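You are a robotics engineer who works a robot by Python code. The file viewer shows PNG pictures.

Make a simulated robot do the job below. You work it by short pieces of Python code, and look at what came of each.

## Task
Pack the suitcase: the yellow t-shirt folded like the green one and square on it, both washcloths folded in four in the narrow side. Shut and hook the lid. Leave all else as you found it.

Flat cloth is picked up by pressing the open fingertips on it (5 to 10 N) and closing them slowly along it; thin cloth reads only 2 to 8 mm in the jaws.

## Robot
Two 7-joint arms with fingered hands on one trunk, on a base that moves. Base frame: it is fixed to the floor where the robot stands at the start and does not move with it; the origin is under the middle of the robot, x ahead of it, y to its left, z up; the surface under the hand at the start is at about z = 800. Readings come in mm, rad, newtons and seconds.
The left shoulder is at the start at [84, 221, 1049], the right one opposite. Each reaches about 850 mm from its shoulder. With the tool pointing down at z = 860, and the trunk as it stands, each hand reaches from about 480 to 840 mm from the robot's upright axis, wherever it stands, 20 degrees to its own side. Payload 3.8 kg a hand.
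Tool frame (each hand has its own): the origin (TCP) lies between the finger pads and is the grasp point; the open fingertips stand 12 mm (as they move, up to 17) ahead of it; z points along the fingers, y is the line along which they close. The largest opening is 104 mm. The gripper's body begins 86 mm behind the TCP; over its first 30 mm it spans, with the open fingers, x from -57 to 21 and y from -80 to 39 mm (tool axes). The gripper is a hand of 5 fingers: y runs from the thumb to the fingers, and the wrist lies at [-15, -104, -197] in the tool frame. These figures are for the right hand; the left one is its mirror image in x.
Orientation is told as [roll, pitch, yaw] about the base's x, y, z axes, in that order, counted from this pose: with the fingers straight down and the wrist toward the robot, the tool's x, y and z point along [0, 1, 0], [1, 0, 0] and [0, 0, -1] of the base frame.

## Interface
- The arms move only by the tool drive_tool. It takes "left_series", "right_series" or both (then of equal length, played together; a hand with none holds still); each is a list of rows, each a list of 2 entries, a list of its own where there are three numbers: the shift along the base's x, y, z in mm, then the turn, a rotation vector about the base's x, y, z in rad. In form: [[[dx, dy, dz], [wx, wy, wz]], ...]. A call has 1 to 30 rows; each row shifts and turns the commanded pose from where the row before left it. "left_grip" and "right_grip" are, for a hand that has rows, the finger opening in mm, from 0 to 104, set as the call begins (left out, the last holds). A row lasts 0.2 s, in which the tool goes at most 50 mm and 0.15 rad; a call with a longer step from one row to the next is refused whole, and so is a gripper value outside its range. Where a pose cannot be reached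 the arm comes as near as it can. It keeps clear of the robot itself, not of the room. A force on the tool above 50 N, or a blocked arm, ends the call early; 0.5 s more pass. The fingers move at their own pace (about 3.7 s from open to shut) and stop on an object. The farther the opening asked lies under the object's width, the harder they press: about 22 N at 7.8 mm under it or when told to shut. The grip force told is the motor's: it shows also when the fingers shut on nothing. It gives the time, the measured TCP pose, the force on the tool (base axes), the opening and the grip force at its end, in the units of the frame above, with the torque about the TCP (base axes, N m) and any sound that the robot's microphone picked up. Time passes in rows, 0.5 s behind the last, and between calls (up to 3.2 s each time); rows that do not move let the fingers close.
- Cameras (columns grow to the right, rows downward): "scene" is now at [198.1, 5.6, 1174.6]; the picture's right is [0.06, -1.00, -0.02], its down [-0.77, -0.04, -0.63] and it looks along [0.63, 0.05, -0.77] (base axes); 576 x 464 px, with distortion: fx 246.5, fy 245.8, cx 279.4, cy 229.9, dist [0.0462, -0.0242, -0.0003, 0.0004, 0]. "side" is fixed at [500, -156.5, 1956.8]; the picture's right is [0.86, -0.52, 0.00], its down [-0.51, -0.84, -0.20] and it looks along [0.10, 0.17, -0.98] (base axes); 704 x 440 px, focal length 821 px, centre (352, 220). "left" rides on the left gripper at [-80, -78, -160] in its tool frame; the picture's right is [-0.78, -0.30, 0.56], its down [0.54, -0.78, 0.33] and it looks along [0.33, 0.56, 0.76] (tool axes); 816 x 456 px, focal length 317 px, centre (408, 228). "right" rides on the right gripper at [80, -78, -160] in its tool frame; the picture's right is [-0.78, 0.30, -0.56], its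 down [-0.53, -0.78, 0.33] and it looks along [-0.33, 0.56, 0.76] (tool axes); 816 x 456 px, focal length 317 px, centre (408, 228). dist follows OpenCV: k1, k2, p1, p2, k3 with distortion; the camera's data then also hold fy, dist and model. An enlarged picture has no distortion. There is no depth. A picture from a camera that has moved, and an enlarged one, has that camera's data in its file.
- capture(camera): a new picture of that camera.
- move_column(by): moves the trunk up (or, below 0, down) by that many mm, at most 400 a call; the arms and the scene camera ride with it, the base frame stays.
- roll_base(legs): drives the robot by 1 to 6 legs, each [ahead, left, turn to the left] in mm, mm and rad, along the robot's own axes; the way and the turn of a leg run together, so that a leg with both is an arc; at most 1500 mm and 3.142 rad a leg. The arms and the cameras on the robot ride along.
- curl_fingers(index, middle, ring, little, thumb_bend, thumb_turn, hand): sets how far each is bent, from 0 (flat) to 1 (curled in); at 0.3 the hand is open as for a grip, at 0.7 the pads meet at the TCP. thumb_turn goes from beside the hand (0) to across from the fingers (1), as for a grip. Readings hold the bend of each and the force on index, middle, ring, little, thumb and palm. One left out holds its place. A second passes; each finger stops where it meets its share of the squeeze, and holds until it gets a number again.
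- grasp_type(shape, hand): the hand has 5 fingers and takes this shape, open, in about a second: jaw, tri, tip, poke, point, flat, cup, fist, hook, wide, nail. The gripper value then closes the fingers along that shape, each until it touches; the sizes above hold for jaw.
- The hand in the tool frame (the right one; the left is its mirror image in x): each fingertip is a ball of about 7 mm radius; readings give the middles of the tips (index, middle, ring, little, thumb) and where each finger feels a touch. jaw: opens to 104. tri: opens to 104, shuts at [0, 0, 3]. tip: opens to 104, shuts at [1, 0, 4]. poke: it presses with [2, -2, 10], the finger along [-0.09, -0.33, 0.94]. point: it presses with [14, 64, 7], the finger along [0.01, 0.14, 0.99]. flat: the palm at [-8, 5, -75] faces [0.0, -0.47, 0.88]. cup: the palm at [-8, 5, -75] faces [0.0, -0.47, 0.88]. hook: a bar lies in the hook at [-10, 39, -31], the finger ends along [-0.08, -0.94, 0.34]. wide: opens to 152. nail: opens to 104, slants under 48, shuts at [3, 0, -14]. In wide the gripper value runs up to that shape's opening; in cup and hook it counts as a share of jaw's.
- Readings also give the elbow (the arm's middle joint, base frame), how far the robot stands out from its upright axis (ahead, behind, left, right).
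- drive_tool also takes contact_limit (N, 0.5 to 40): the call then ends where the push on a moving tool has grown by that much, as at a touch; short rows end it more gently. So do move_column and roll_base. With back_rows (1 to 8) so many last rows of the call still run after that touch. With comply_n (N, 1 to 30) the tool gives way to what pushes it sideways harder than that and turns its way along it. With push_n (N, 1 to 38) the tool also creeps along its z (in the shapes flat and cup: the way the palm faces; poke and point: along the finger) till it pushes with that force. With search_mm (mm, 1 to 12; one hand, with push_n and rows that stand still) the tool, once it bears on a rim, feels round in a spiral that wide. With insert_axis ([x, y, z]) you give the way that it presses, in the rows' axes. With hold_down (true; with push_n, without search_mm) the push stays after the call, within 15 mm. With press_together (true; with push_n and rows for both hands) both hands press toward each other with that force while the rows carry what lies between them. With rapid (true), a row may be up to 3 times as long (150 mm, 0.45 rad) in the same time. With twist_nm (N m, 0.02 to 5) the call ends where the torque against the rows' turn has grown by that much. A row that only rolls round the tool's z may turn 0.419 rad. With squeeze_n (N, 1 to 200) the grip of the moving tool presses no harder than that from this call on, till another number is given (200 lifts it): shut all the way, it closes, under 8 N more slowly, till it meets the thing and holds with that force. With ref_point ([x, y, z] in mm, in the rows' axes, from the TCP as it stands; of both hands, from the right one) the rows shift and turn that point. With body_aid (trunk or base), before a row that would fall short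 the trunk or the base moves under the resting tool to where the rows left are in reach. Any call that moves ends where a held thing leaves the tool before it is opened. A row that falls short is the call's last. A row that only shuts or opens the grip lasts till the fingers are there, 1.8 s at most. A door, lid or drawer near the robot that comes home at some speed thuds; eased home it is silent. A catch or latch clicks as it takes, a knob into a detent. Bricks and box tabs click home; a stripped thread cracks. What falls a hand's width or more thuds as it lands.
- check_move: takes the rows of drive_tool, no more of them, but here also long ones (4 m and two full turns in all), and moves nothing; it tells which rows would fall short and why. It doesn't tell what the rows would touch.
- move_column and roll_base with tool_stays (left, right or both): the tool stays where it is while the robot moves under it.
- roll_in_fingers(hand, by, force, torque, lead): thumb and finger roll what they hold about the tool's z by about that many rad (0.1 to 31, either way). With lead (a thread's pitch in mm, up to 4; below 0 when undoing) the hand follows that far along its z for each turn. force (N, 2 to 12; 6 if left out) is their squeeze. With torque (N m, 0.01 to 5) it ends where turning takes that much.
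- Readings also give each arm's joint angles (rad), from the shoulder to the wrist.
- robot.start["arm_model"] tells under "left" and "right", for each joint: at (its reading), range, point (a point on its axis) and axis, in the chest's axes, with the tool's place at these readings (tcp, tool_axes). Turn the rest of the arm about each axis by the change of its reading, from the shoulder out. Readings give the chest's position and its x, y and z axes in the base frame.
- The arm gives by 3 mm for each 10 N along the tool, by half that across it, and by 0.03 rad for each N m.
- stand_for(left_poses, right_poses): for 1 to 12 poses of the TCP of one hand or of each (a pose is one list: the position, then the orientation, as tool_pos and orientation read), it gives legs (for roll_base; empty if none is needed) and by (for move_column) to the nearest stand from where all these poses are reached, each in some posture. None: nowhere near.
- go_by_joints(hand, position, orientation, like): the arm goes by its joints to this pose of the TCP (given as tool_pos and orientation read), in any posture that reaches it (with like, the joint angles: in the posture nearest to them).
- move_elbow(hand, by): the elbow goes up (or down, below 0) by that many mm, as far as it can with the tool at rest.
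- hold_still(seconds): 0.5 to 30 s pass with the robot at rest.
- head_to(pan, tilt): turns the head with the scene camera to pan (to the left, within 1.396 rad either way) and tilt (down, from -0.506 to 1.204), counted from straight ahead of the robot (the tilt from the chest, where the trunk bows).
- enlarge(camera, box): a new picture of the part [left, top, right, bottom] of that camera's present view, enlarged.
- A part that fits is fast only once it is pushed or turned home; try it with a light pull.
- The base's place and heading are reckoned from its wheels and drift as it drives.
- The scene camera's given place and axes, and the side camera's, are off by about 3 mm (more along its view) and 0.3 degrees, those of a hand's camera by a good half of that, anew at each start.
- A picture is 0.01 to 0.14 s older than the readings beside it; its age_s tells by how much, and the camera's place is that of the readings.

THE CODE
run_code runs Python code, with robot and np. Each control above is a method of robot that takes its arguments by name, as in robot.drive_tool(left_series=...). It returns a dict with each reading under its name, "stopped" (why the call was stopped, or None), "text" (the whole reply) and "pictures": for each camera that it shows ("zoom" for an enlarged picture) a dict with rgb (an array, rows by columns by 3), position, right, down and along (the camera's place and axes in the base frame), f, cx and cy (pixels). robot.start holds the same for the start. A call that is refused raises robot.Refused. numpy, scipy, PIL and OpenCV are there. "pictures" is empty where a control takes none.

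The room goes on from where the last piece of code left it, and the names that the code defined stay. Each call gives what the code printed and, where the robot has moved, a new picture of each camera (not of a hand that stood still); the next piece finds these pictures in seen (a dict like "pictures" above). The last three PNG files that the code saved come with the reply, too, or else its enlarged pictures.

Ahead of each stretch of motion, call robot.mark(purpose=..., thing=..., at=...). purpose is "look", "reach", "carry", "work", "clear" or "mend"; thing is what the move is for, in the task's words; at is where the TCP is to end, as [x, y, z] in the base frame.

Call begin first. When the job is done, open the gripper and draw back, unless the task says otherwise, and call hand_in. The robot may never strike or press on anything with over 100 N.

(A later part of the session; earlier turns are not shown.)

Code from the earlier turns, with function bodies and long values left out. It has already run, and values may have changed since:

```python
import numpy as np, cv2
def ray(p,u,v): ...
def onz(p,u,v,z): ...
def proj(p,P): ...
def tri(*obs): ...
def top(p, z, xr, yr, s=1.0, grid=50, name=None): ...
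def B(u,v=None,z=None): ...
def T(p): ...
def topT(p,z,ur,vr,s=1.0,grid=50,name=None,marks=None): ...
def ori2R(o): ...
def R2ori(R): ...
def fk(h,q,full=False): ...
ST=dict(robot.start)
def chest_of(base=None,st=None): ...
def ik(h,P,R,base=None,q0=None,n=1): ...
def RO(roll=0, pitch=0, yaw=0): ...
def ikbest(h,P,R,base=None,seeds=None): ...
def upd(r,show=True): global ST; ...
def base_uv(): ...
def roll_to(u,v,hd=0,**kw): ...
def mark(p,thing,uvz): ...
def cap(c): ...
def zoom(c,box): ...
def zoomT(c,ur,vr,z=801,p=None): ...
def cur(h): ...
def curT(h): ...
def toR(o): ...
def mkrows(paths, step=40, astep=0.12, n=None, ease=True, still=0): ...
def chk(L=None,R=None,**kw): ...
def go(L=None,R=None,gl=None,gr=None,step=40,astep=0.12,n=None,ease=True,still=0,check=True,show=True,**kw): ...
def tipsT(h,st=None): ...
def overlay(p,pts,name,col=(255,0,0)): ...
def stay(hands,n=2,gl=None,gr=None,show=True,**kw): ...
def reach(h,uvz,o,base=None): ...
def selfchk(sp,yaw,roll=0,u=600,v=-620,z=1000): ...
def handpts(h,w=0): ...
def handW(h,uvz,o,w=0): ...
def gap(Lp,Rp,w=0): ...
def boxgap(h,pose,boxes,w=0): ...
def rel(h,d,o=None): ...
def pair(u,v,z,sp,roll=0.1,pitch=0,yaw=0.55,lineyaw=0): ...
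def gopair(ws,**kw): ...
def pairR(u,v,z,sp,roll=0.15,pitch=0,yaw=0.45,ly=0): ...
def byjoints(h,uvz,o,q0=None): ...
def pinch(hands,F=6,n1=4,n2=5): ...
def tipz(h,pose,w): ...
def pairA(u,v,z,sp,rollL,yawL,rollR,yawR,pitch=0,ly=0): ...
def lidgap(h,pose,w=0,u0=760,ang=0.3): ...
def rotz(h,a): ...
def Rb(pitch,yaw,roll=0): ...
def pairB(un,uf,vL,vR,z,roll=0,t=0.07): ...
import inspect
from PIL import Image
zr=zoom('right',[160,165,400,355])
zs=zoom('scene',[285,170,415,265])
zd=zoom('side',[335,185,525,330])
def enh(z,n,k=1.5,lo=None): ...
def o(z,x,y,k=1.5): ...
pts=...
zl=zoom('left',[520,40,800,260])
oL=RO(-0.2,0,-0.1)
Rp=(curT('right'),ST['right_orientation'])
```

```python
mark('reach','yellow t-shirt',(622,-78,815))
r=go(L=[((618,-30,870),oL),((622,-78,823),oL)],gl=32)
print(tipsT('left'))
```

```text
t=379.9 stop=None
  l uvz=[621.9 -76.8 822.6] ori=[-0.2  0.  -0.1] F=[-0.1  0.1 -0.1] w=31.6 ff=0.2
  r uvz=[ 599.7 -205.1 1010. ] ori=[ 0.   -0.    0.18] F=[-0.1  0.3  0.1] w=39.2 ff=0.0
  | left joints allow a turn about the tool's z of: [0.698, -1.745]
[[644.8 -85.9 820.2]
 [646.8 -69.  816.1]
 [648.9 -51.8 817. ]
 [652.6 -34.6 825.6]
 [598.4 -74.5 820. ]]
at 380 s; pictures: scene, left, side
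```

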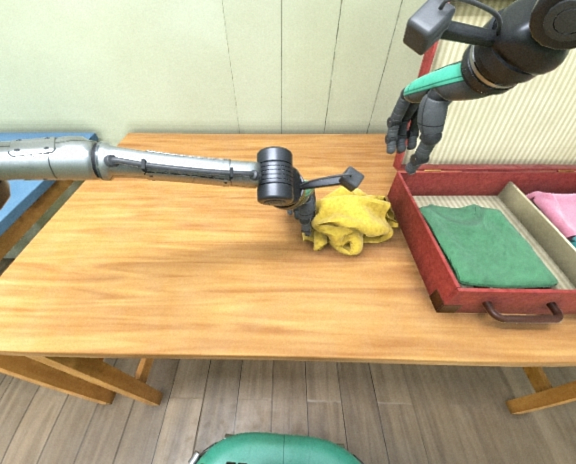

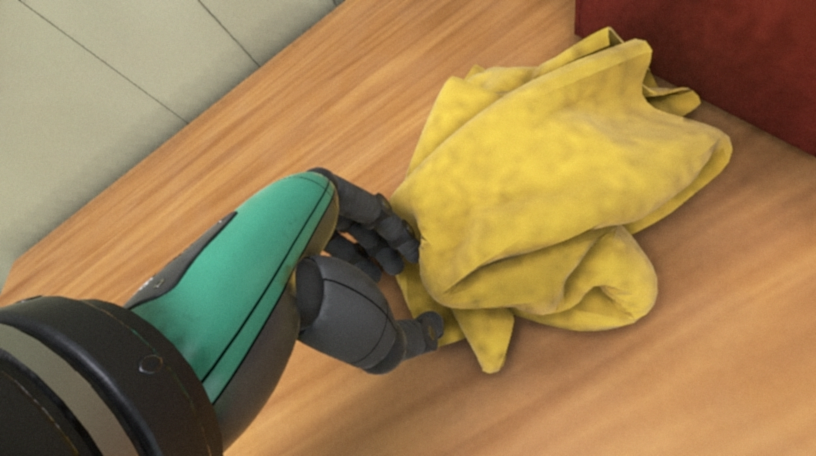

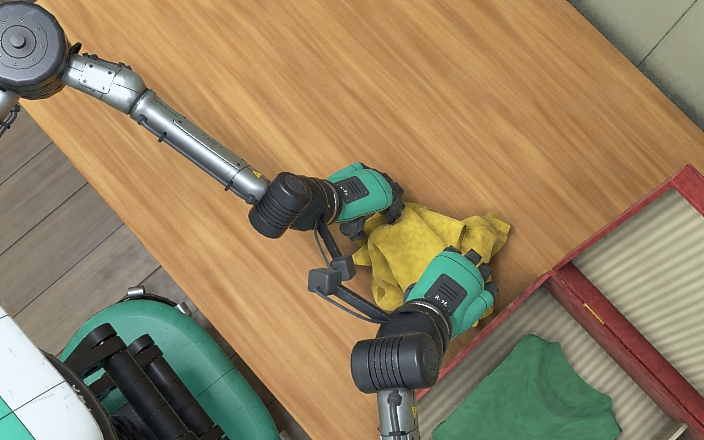

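```python
r=pinch(['left'],F=7)
zz=zoom('left',[330,190,530,390]); Image.fromarray(zz['rgb']).save('z_l.png')
```

```text
t=385.1 stop=None
  l uvz=[621.1 -79.4 811.9] ori=[-0.2 -0.  -0.1] F=[-0.2  0.7  7.2] w=0.0 ff=21.9
  r uvz=[ 599.1 -204.8 1010.1] ori=[ 0.   -0.    0.18] F=[-0.2  0.4  0. ] w=39.2 ff=0.0
  | left joints allow a turn about the tool's z of: [0.698, -1.745]
at 385 s; pictures: scene, left, side, z_l.png
```

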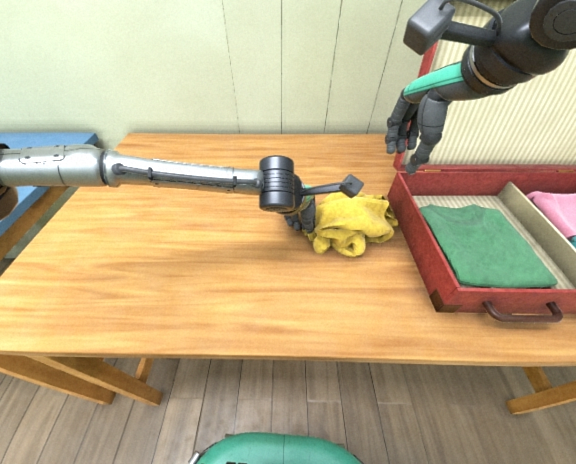

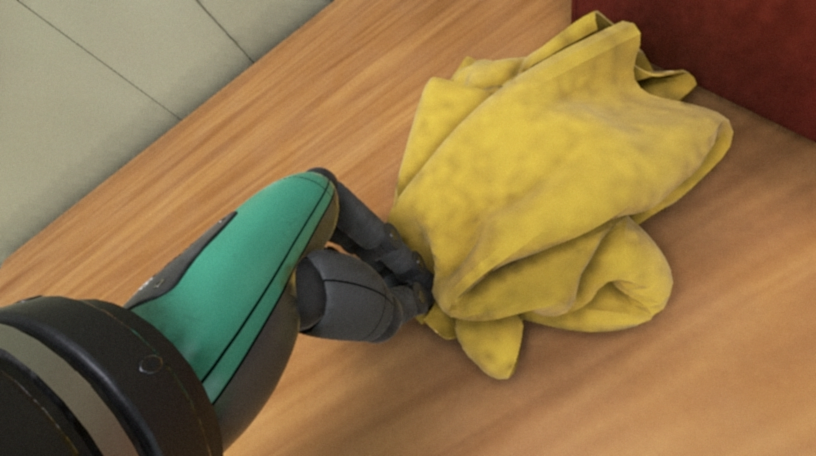

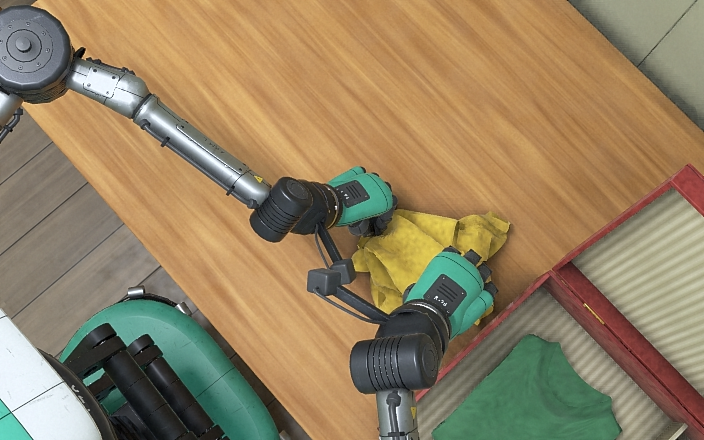

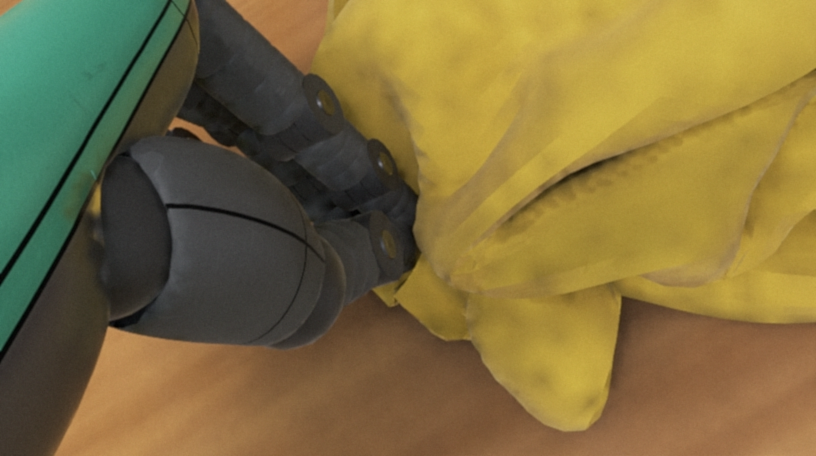

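```python
mark('carry','yellow t-shirt',(620,130,1200))
r=go(L=[((621,-50,845),oL),((620,20,930),RO(-0.15,-0.05,-0.1))],step=25)
```

```text
t=387.3 stop=None
  l uvz=[620.1  19.3 926.5] ori=[-0.16 -0.05 -0.1 ] F=[ 0.2 -0.1 -0.6] w=0.0 ff=21.8
  r uvz=[ 599.8 -205.3 1009.9] ori=[ 0.   -0.    0.18] F=[-0.1  0.5  0.3] w=39.2 ff=0.0
  | left joints allow a turn about the tool's z of: [3.491, -2.269]
at 387 s; pictures: scene, left, side
```

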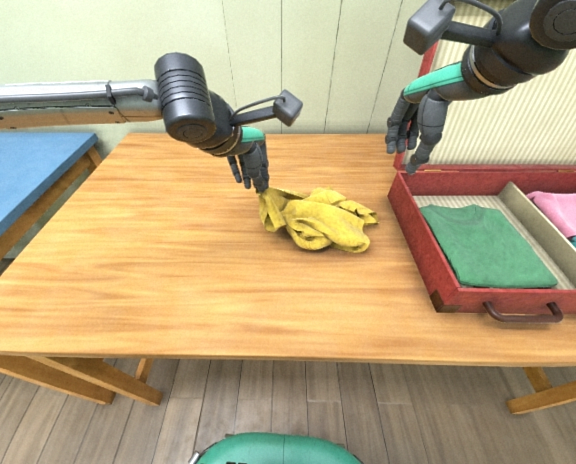

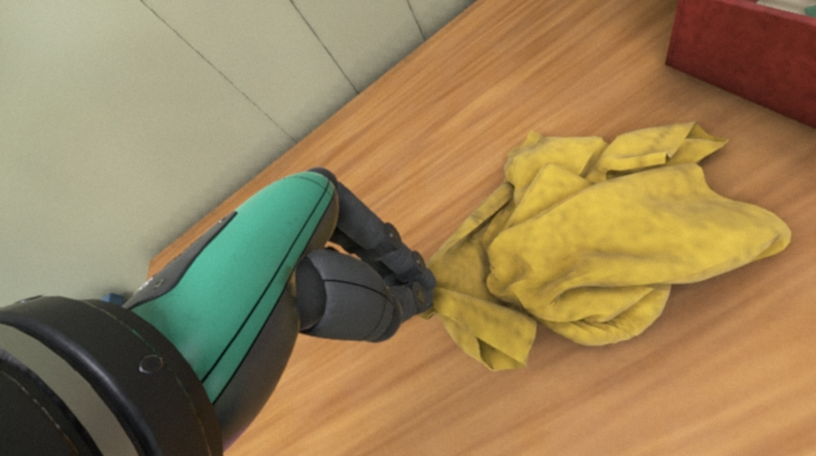

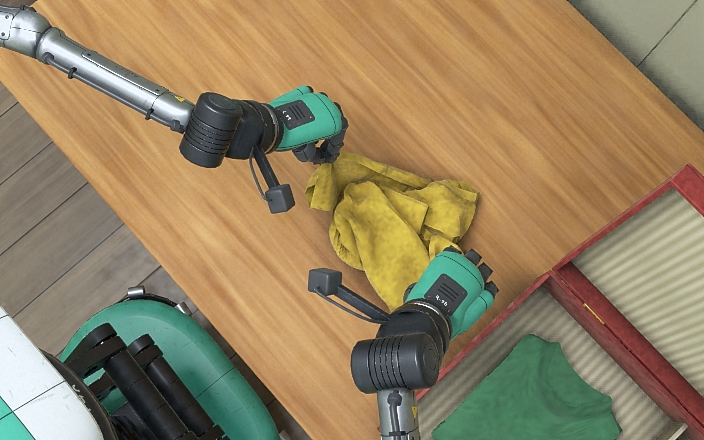

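```python
r=go(L=[((620,90,1050),RO(-0.1,-0.25,-0.1)),((620,120,1200),RO(-0.1,-0.45,-0.1))],step=35)
pr=cap('right'); Image.fromarray(pr['rgb']).save('a_right.png')
```

```text
t=390.2 stop=None
  l uvz=[ 620.1  119.7 1199.2] ori=[-0.09 -0.45 -0.1 ] F=[ 0.1  0.4 -0.8] w=0.0 ff=21.9
  r uvz=[ 599.7 -205.1 1009.9] ori=[ 0.   -0.    0.18] F=[-0.5  0.3  0.1] w=39.2 ff=0.1
  | left joints allow a turn about the tool's z of: [3.142, -2.618]
at 390 s; pictures: scene, left, side, a_right.png
```

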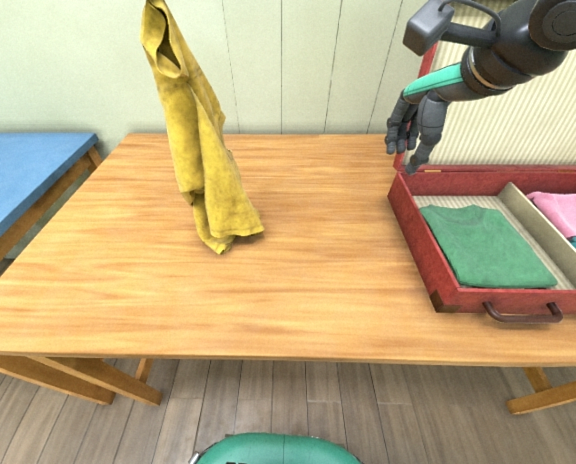

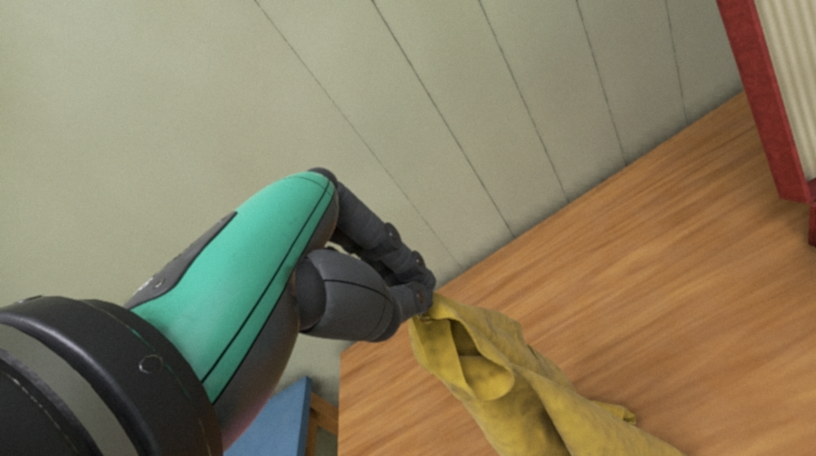

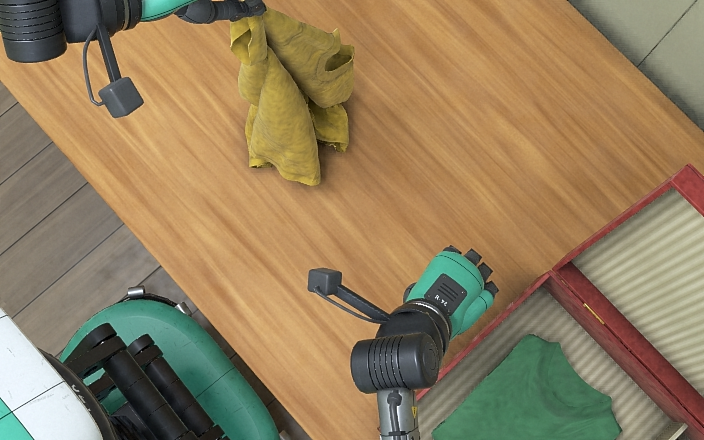

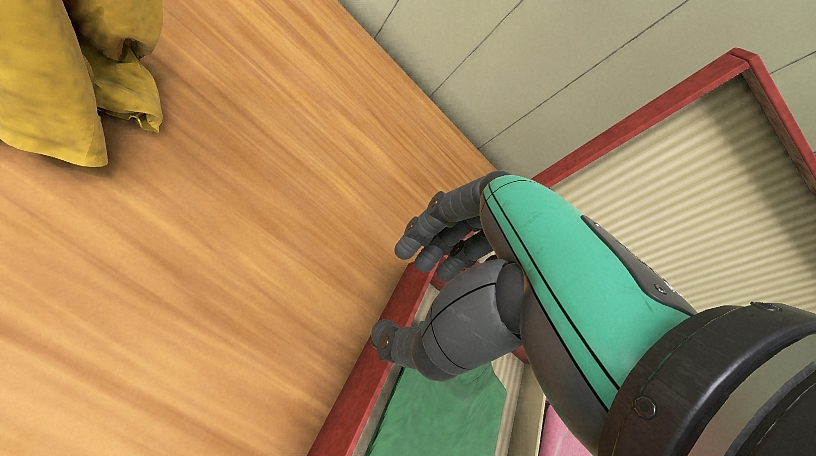

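```python
zs=zoom('scene',[90,0,330,270]); zd=zoom('side',[200,0,400,200]); zr=zoom('right',[0,0,220,190])
for z,n in ((zs,'z_s'),(zd,'z_d'),(zr,'z_r')):
    im=Image.fromarray(z['rgb']); im=im.resize((int(im.width*2),int(im.height*2)),Image.LANCZOS); im.save(n+'.png')
```

```text
at 393 s; pictures: z_s.png, z_d.png, z_r.png
```

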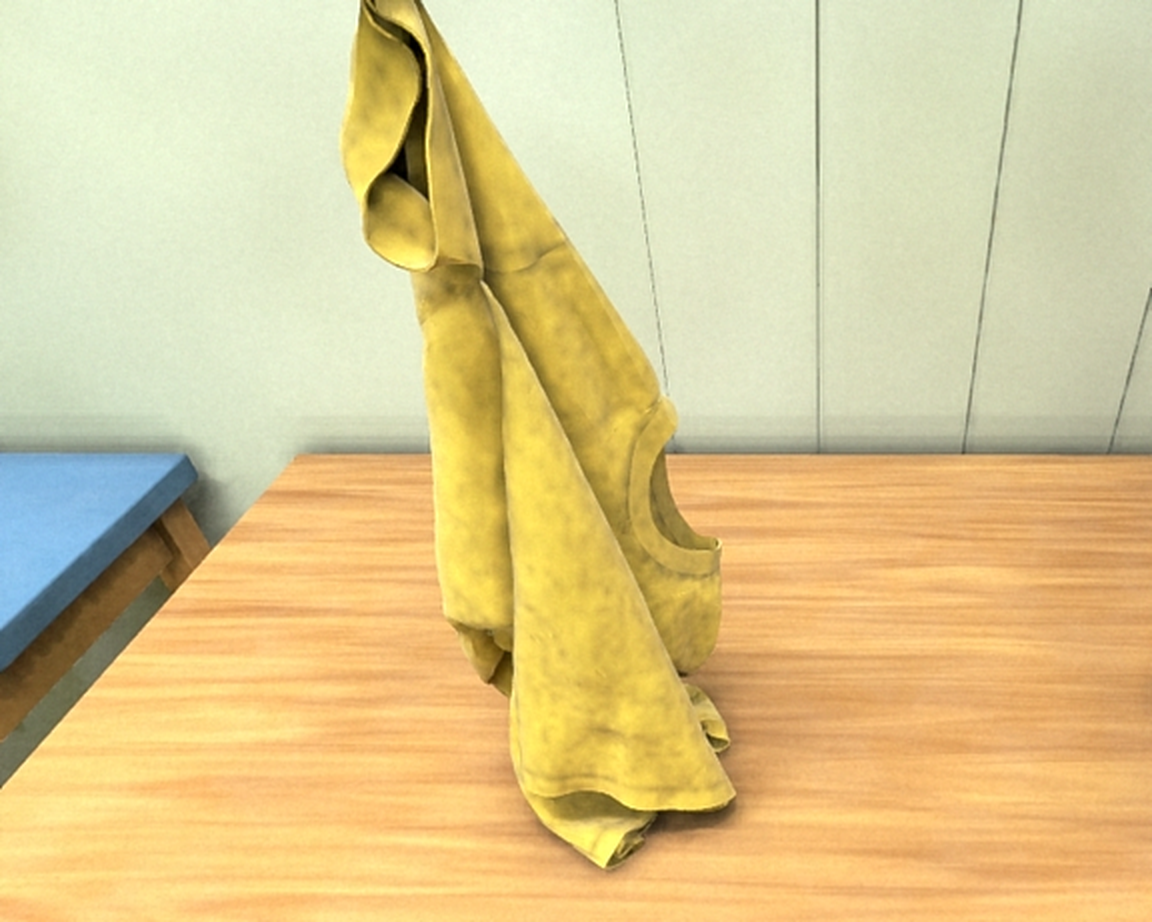

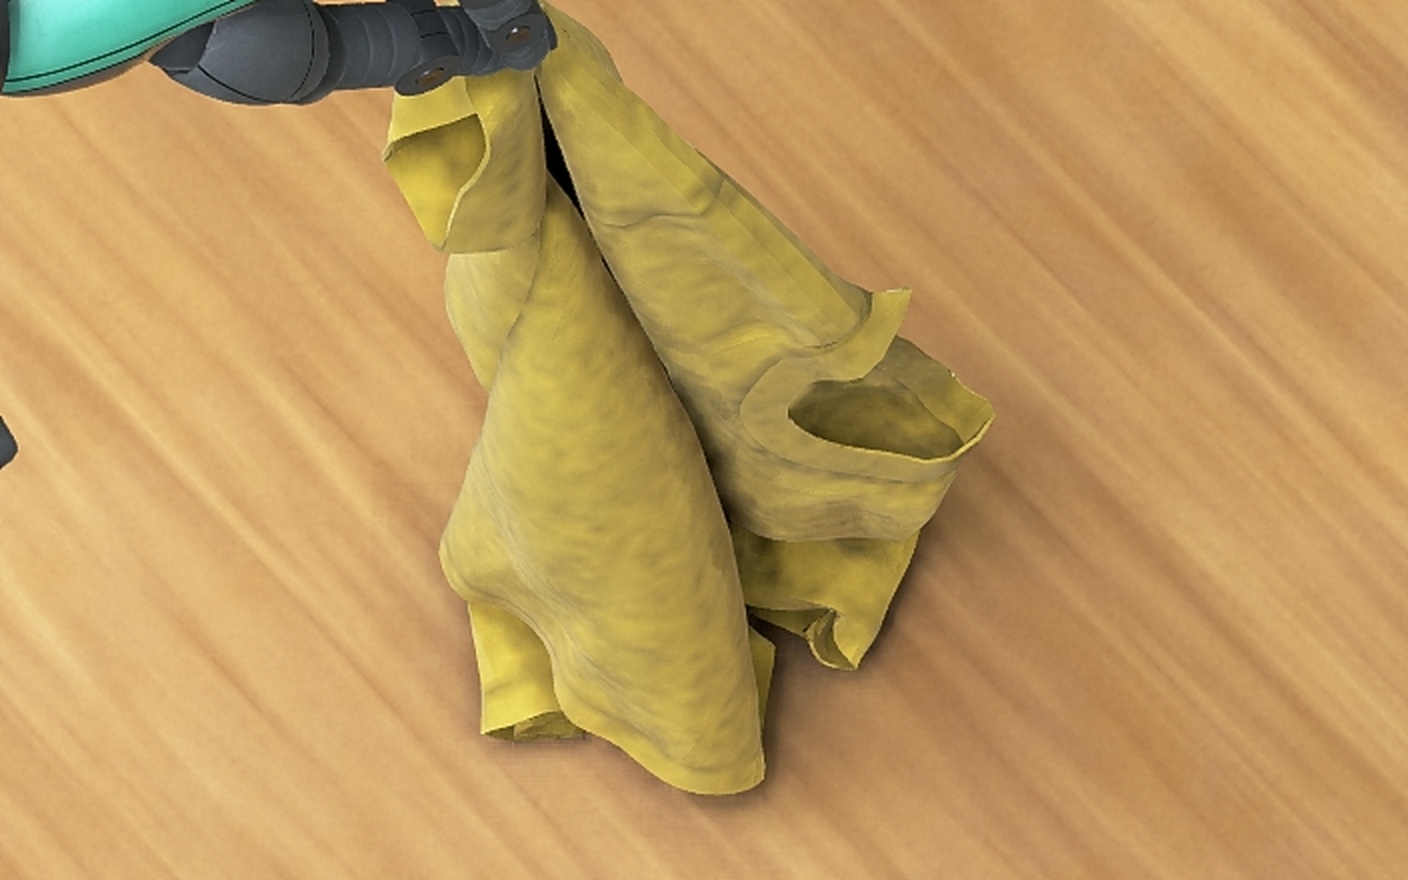

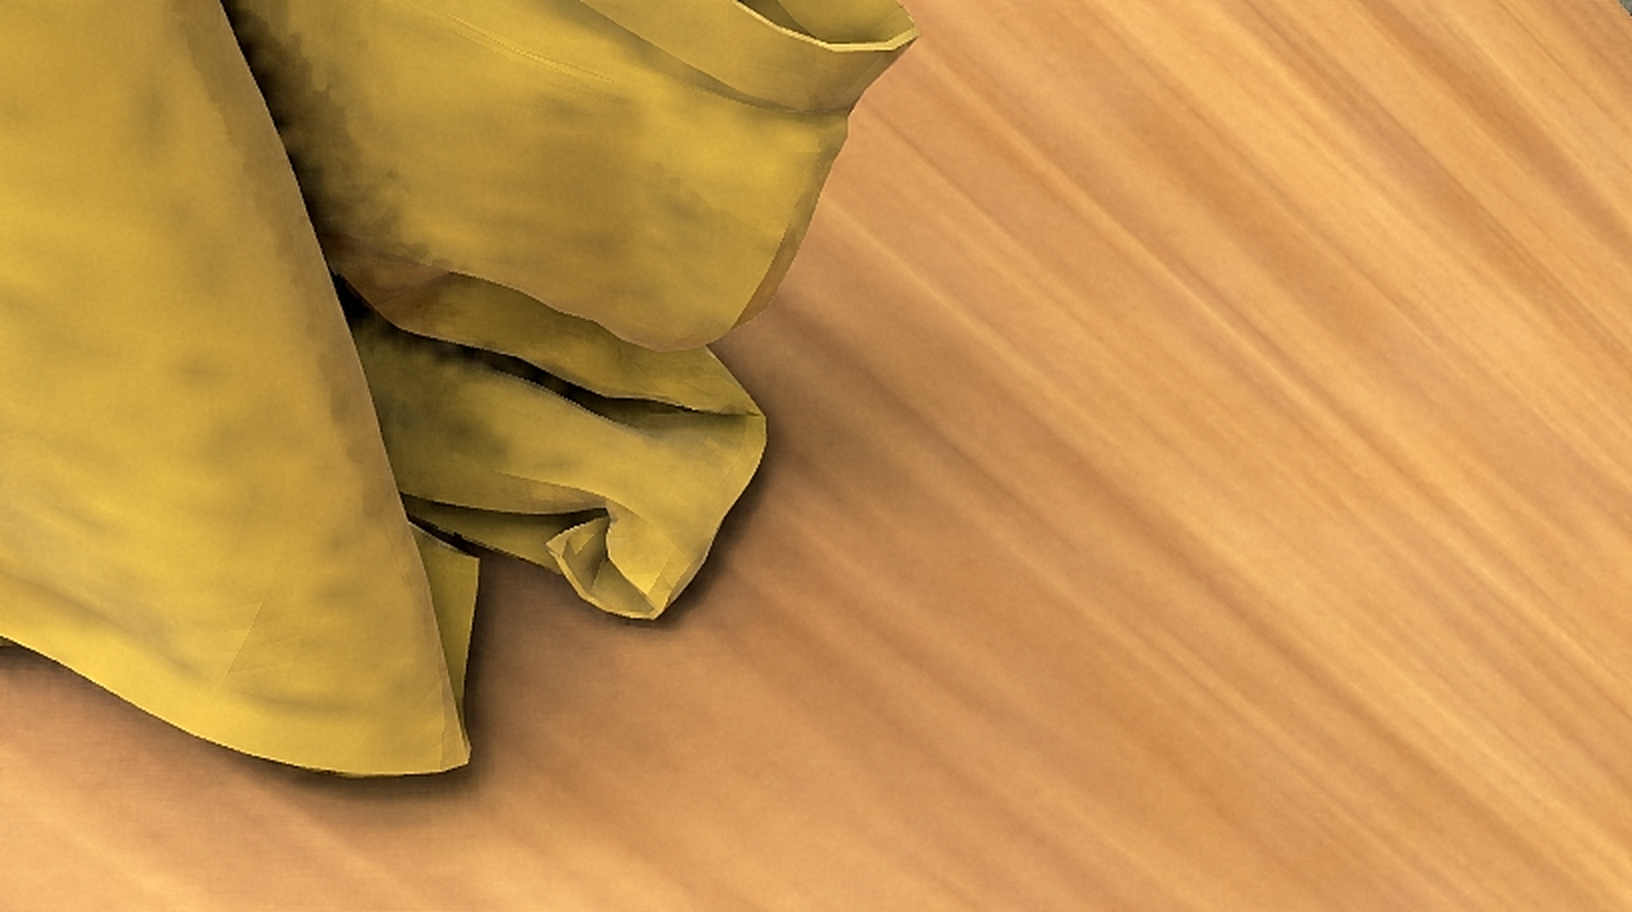

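```python
def o2(z,x,y): return (z,x/2,y/2)
pts={
 'cuff tip':[o2(zr,660,617),o2(zs,729,746),o2(zd,857,668)],
 'cuff left':[o2(zr,548,541),o2(zs,703,727),o2(zd,806,633)],
 'collar low':[o2(zr,917,37),o2(zs,721,541),o2(zd,994,416)],
 'hem lobe':[o2(zr,470,762),o2(zs,736,793),o2(zd,764,778)],
 'shoulder bulge':[o2(zr,720,338),o2(zs,700,670),o2(zd,900,537)],
}
for n,ob in pts.items():
    for sub in ([0,1],[0,2],[1,2]):
        r=tri(*[ob[i] for i in sub]); print(n,sub,np.round(T(r[0]),0), r[1])
a=topT(zr,808,(560,800),(-40,200),3.5,grid=20,name='t_r.png')
b=topT(zd,808,(560,800),(-60,200),3.5,grid=20,name='t_d.png')
```

```text
cuff tip [0, 1] [658.  52. 799.] [0.1, 0.1]
cuff tip [0, 2] [653.  24. 838.] [13.8, 13.8]
cuff tip [1, 2] [676.  43. 776.] [13.3, 13.3]
cuff left [0, 1] [647.  64. 824.] [2.8, 2.8]
cuff left [0, 2] [646.  39. 849.] [13.2, 13.2]
cuff left [1, 2] [666.  57. 805.] [13.7, 13.7]
collar low [0, 1] [721.  55. 922.] [0.9, 0.9]
collar low [0, 2] [719.  34. 936.] [14.3, 14.3]
collar low [1, 2] [736.  45. 908.] [13.5, 13.5]
hem lobe [0, 1] [608.  41. 805.] [0.0, 0.0]
hem lobe [0, 2] [603.   7. 863.] [11.8, 11.8]
hem lobe [1, 2] [626.  33. 781.] [12.3, 12.3]
shoulder bulge [0, 1] [697.  76. 835.] [1.8, 1.8]
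shoulder bulge [0, 2] [683.  38. 881.] [14.6, 14.6]
shoulder bulge [1, 2] [708.  61. 820.] [16.8, 16.8]
at 393 s; pictures: t_r.png, t_d.png
```

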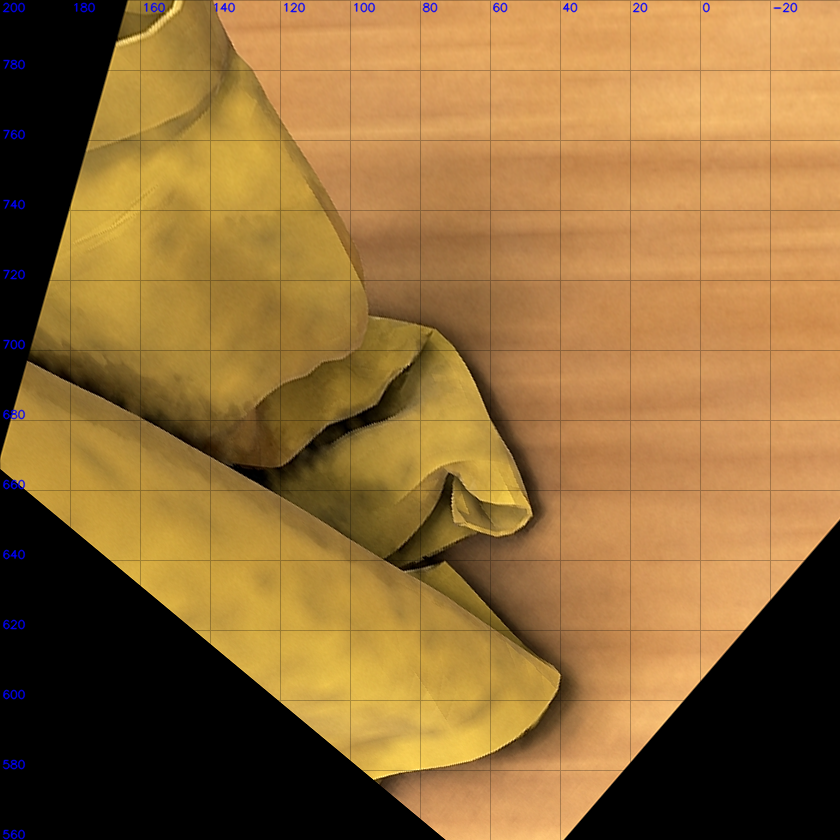

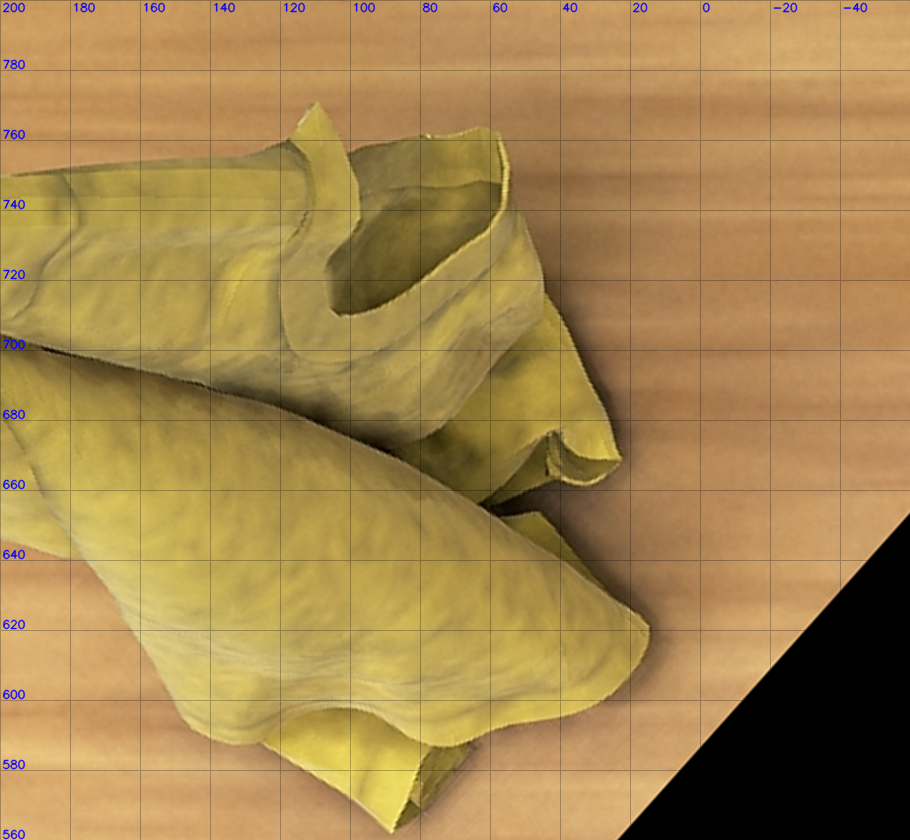

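```python
oR=RO(0.2,0,0.47)
mark('reach','yellow t-shirt',(678,72,815))
r=go(L=[((625,165,1195),RO(-0.1,-0.45,-0.25)),((630,205,1185),RO(-0.1,-0.45,-0.4))],R=[((640,-90,930),RO(0.1,0,0.35)),((680,20,858),oR)],gr=32,still=3)
zr=zoom('right',[200,120,480,400]); zs=zoom('scene',[130,120,330,290])
a=topT(zr,808,(560,800),(-20,220),3.5,grid=20,name='t_r.png')
Image.fromarray(zs['rgb']).resize((1152,922),Image.LANCZOS).save('z_s.png')
```

```text
t=395.7 stop=None
  l uvz=[ 630.2  205.3 1184.8] ori=[-0.1  -0.45 -0.39] F=[ 0.2  0.3 -1.1] w=0.0 ff=22.0
  r uvz=[679.4  20.4 858.1] ori=[0.2  0.   0.47] F=[-0.6  0.4  0.3] w=30.7 ff=0.1
  | left joints allow a turn about the tool's z of: [1.92, -2.967]
  | right joints allow a turn about the tool's z of: [1.745, -1.222]
at 396 s; pictures: scene, right, left, side, t_r.png, z_s.png
```

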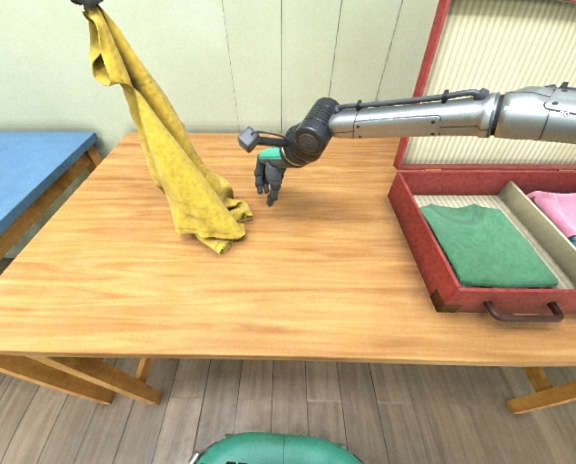

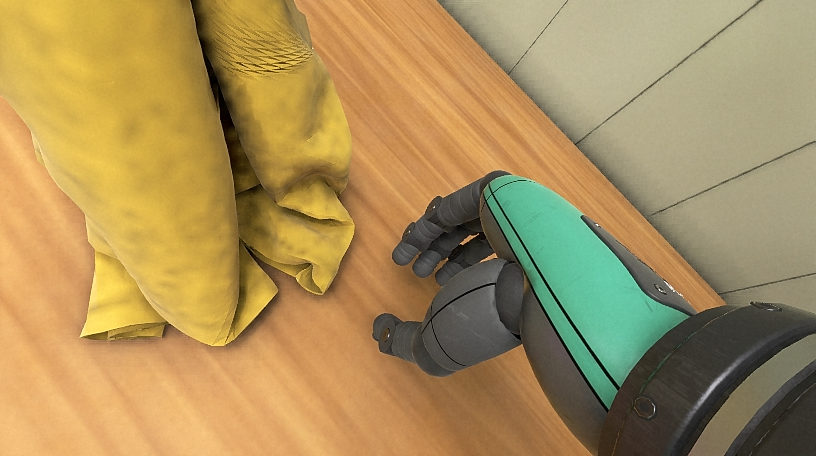

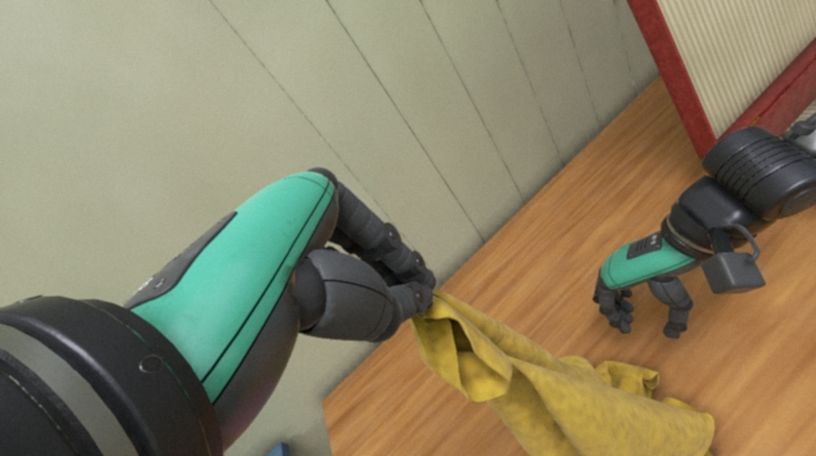

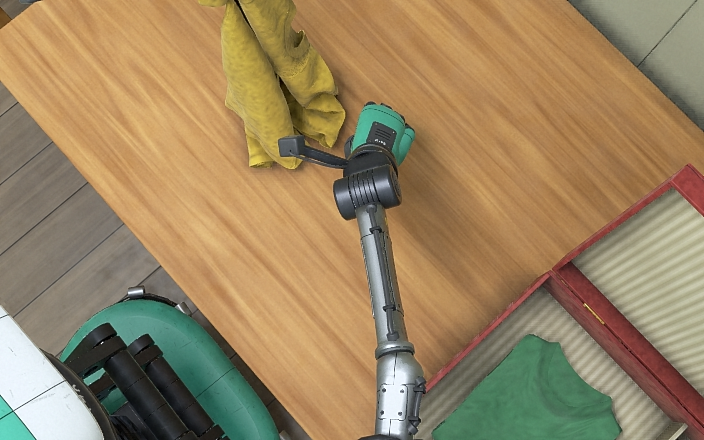

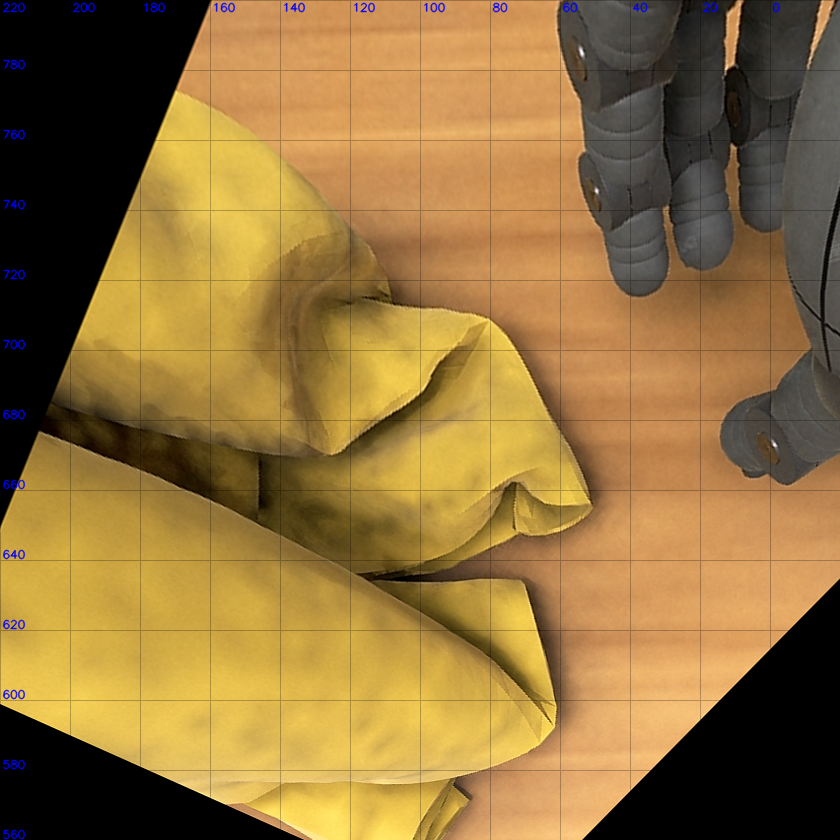

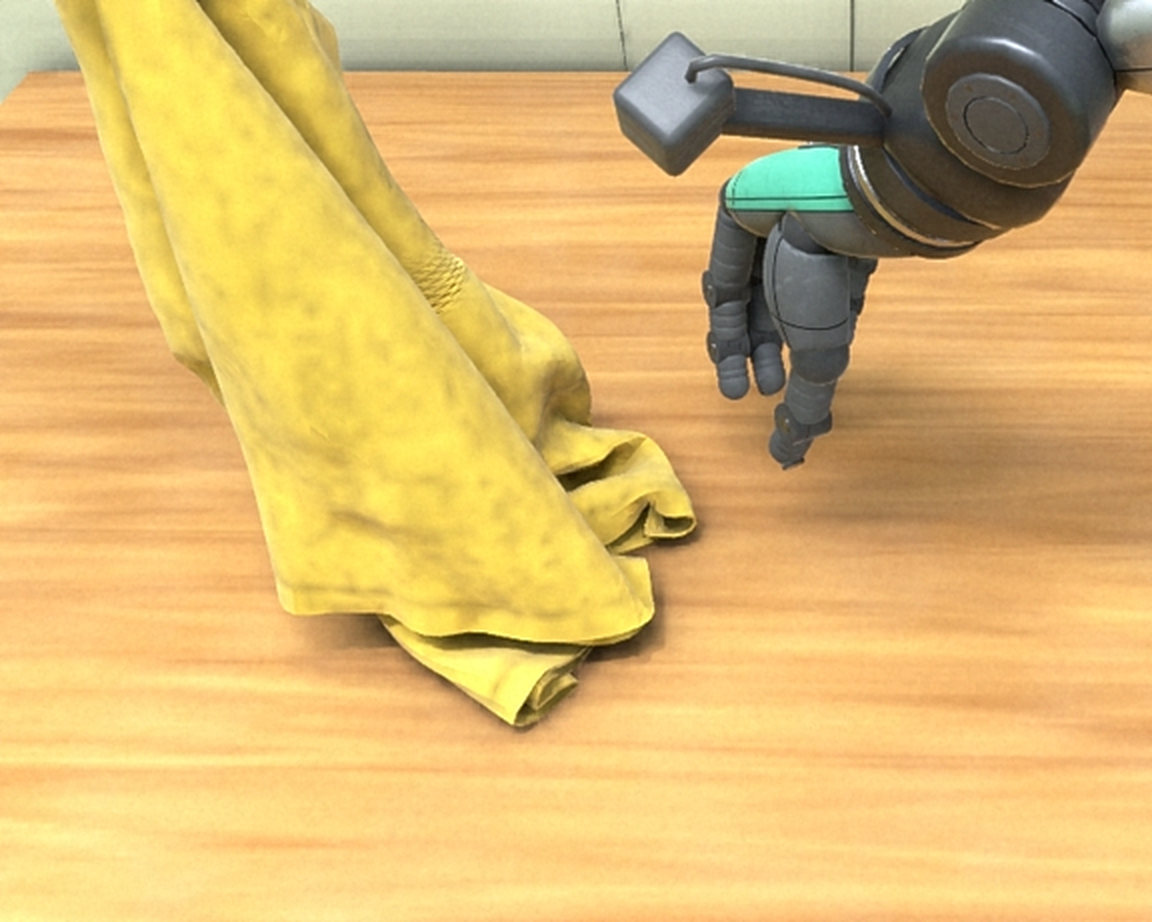

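```python
r=go(R=[((677,62,838),oR),((676,73,822),oR)],step=20)
r=pinch(['right'],F=7)
```

```text
t=398.8 stop=None
  l uvz=[ 630.1  205.  1185. ] ori=[-0.1  -0.45 -0.39] F=[ 0.1 -0.1 -0.9] w=0.0 ff=21.6
  r uvz=[676.2  72.6 822.2] ori=[0.2  0.   0.47] F=[-0.3  0.1  0. ] w=30.7 ff=0.0
  | right joints allow a turn about the tool's z of: [1.396, -1.047]
t=403.4 stop=None
  l uvz=[ 629.2  204.9 1185. ] ori=[-0.1  -0.45 -0.39] F=[ 0.3  0.  -0.9] w=0.0 ff=22.6
  r uvz=[675.7  74.7 815.3] ori=[ 0.2  -0.01  0.47] F=[-1.1 -0.4  6.1] w=0.0 ff=21.8
  | right joints allow a turn about the tool's z of: [1.396, -1.047]
at 403 s; pictures: scene, right, side
```

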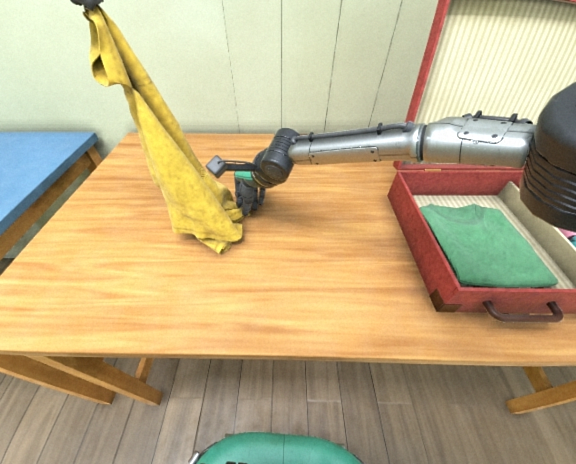

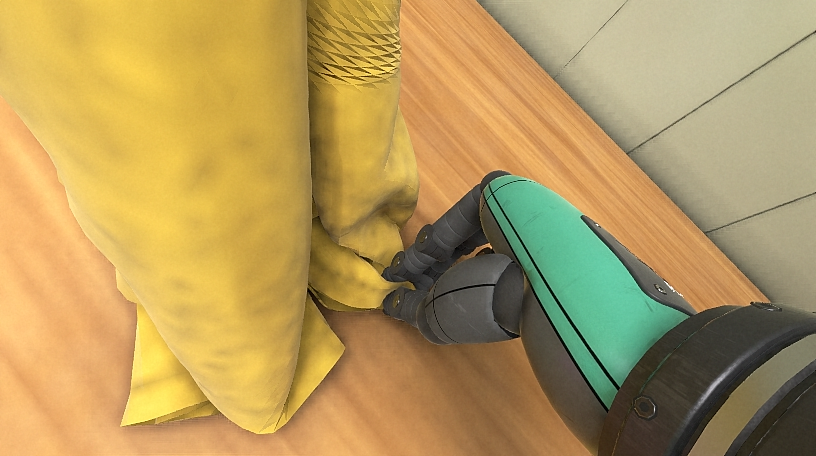

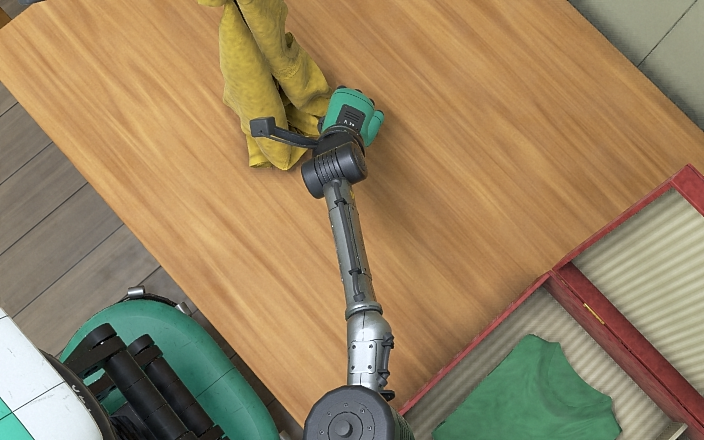

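```python
mark('work','yellow t-shirt',(640,-215,1190))
r=go(L=[((632,205,1187),RO(-0.08,-0.45,-0.45)),((635,205,1190),RO(-0.05,-0.45,-0.55)),((638,205,1195),RO(0,-0.45,-0.65)),((640,205,1200),RO(0,-0.45,-0.75))],
     R=[((670,25,870),RO(0.15,-0.05,0.5)),((660,-95,965),RO(0.1,-0.2,0.6)),((650,-180,1085),RO(0.05,-0.35,0.7)),((640,-215,1200),RO(0,-0.45,0.75))],step=30,still=3)
```

```text
t=407.7 stop=None
  l uvz=[ 641.3  205.4 1199.8] ori=[ 0.   -0.45 -0.76] F=[ 0.3 -0.3 -0.7] w=0.0 ff=22.0
  r uvz=[ 640.2 -215.7 1195.9] ori=[-0.   -0.44  0.75] F=[-0.1  0.9  0.2] w=0.0 ff=10.0
  | left joints allow a turn about the tool's z of: [1.396, -2.967]
  | right joints allow a turn about the tool's z of: [2.967, -1.571]
at 408 s; pictures: scene, right, left, side
```

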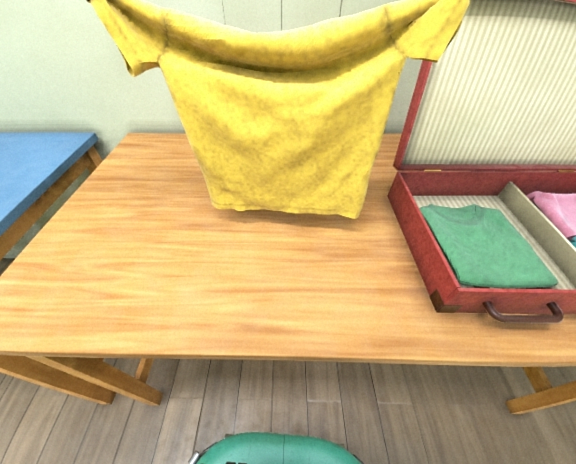

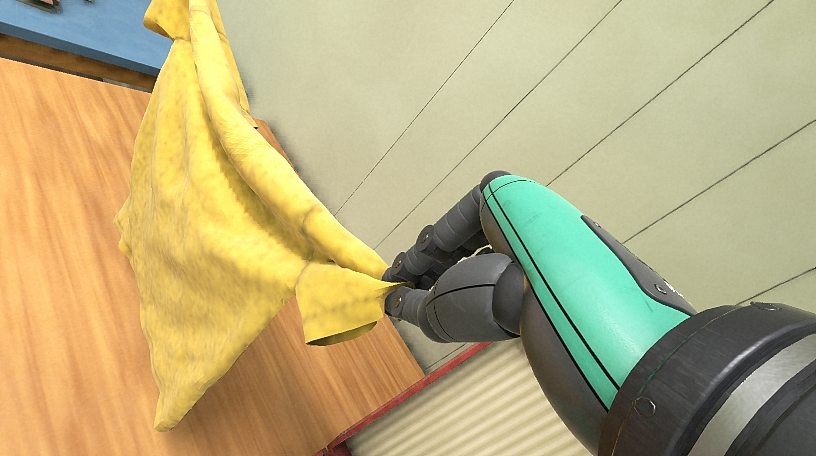

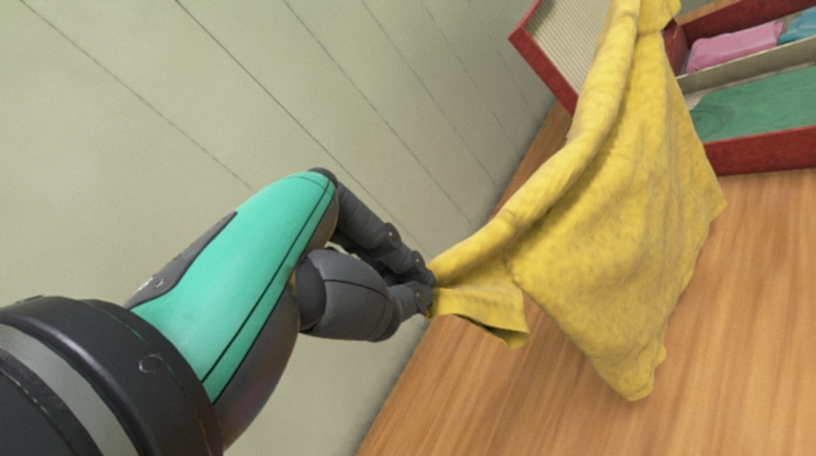

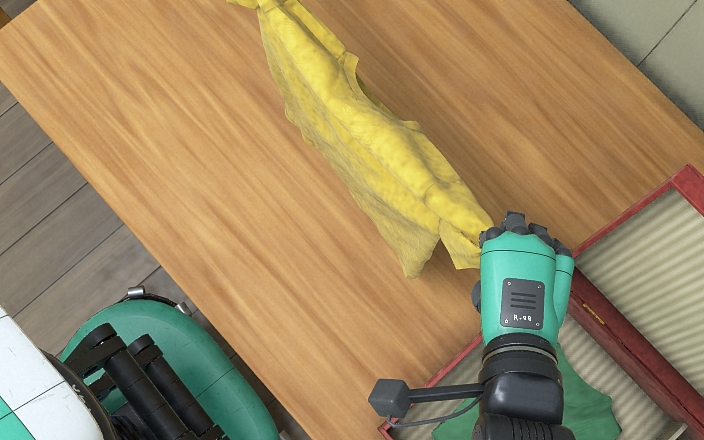

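```python
zs=zoom('scene',[70,0,490,240]); zr=zoom('right',[270,200,480,370]); zd=zoom('side',[200,0,520,300])
for z,n in ((zs,'z_s'),(zd,'z_d'),(zr,'z_r')):
    im=Image.fromarray(z['rgb']); im=im.resize((int(im.width*1.8),int(im.height*1.8)),Image.LANCZOS); im.save(n+'.png')
print(ST['right_finger forces'],ST['left_finger forces'],ST['right_bend'],ST['left_bend'])
print(ST['right_joint angles'],ST['left_joint angles'])
```

```text
[0.1, 0.0, 0.0, 0.0, 0.1, 0.1] [0.0, 0.1, 0.0, 0.0, 0.1, 0.0] [0.68, 0.7, 0.72, 0.72, 0.7, 1.0] [0.7, 0.71, 0.72, 0.72, 0.7, 1.0]
[2.429, 1.077, -1.677, 1.665, 2.054, -0.915, -0.122] [2.239, 1.176, -1.426, 1.576, 2.056, -1.07, -0.271]
at 409 s; pictures: z_s.png, z_d.png, z_r.png
```

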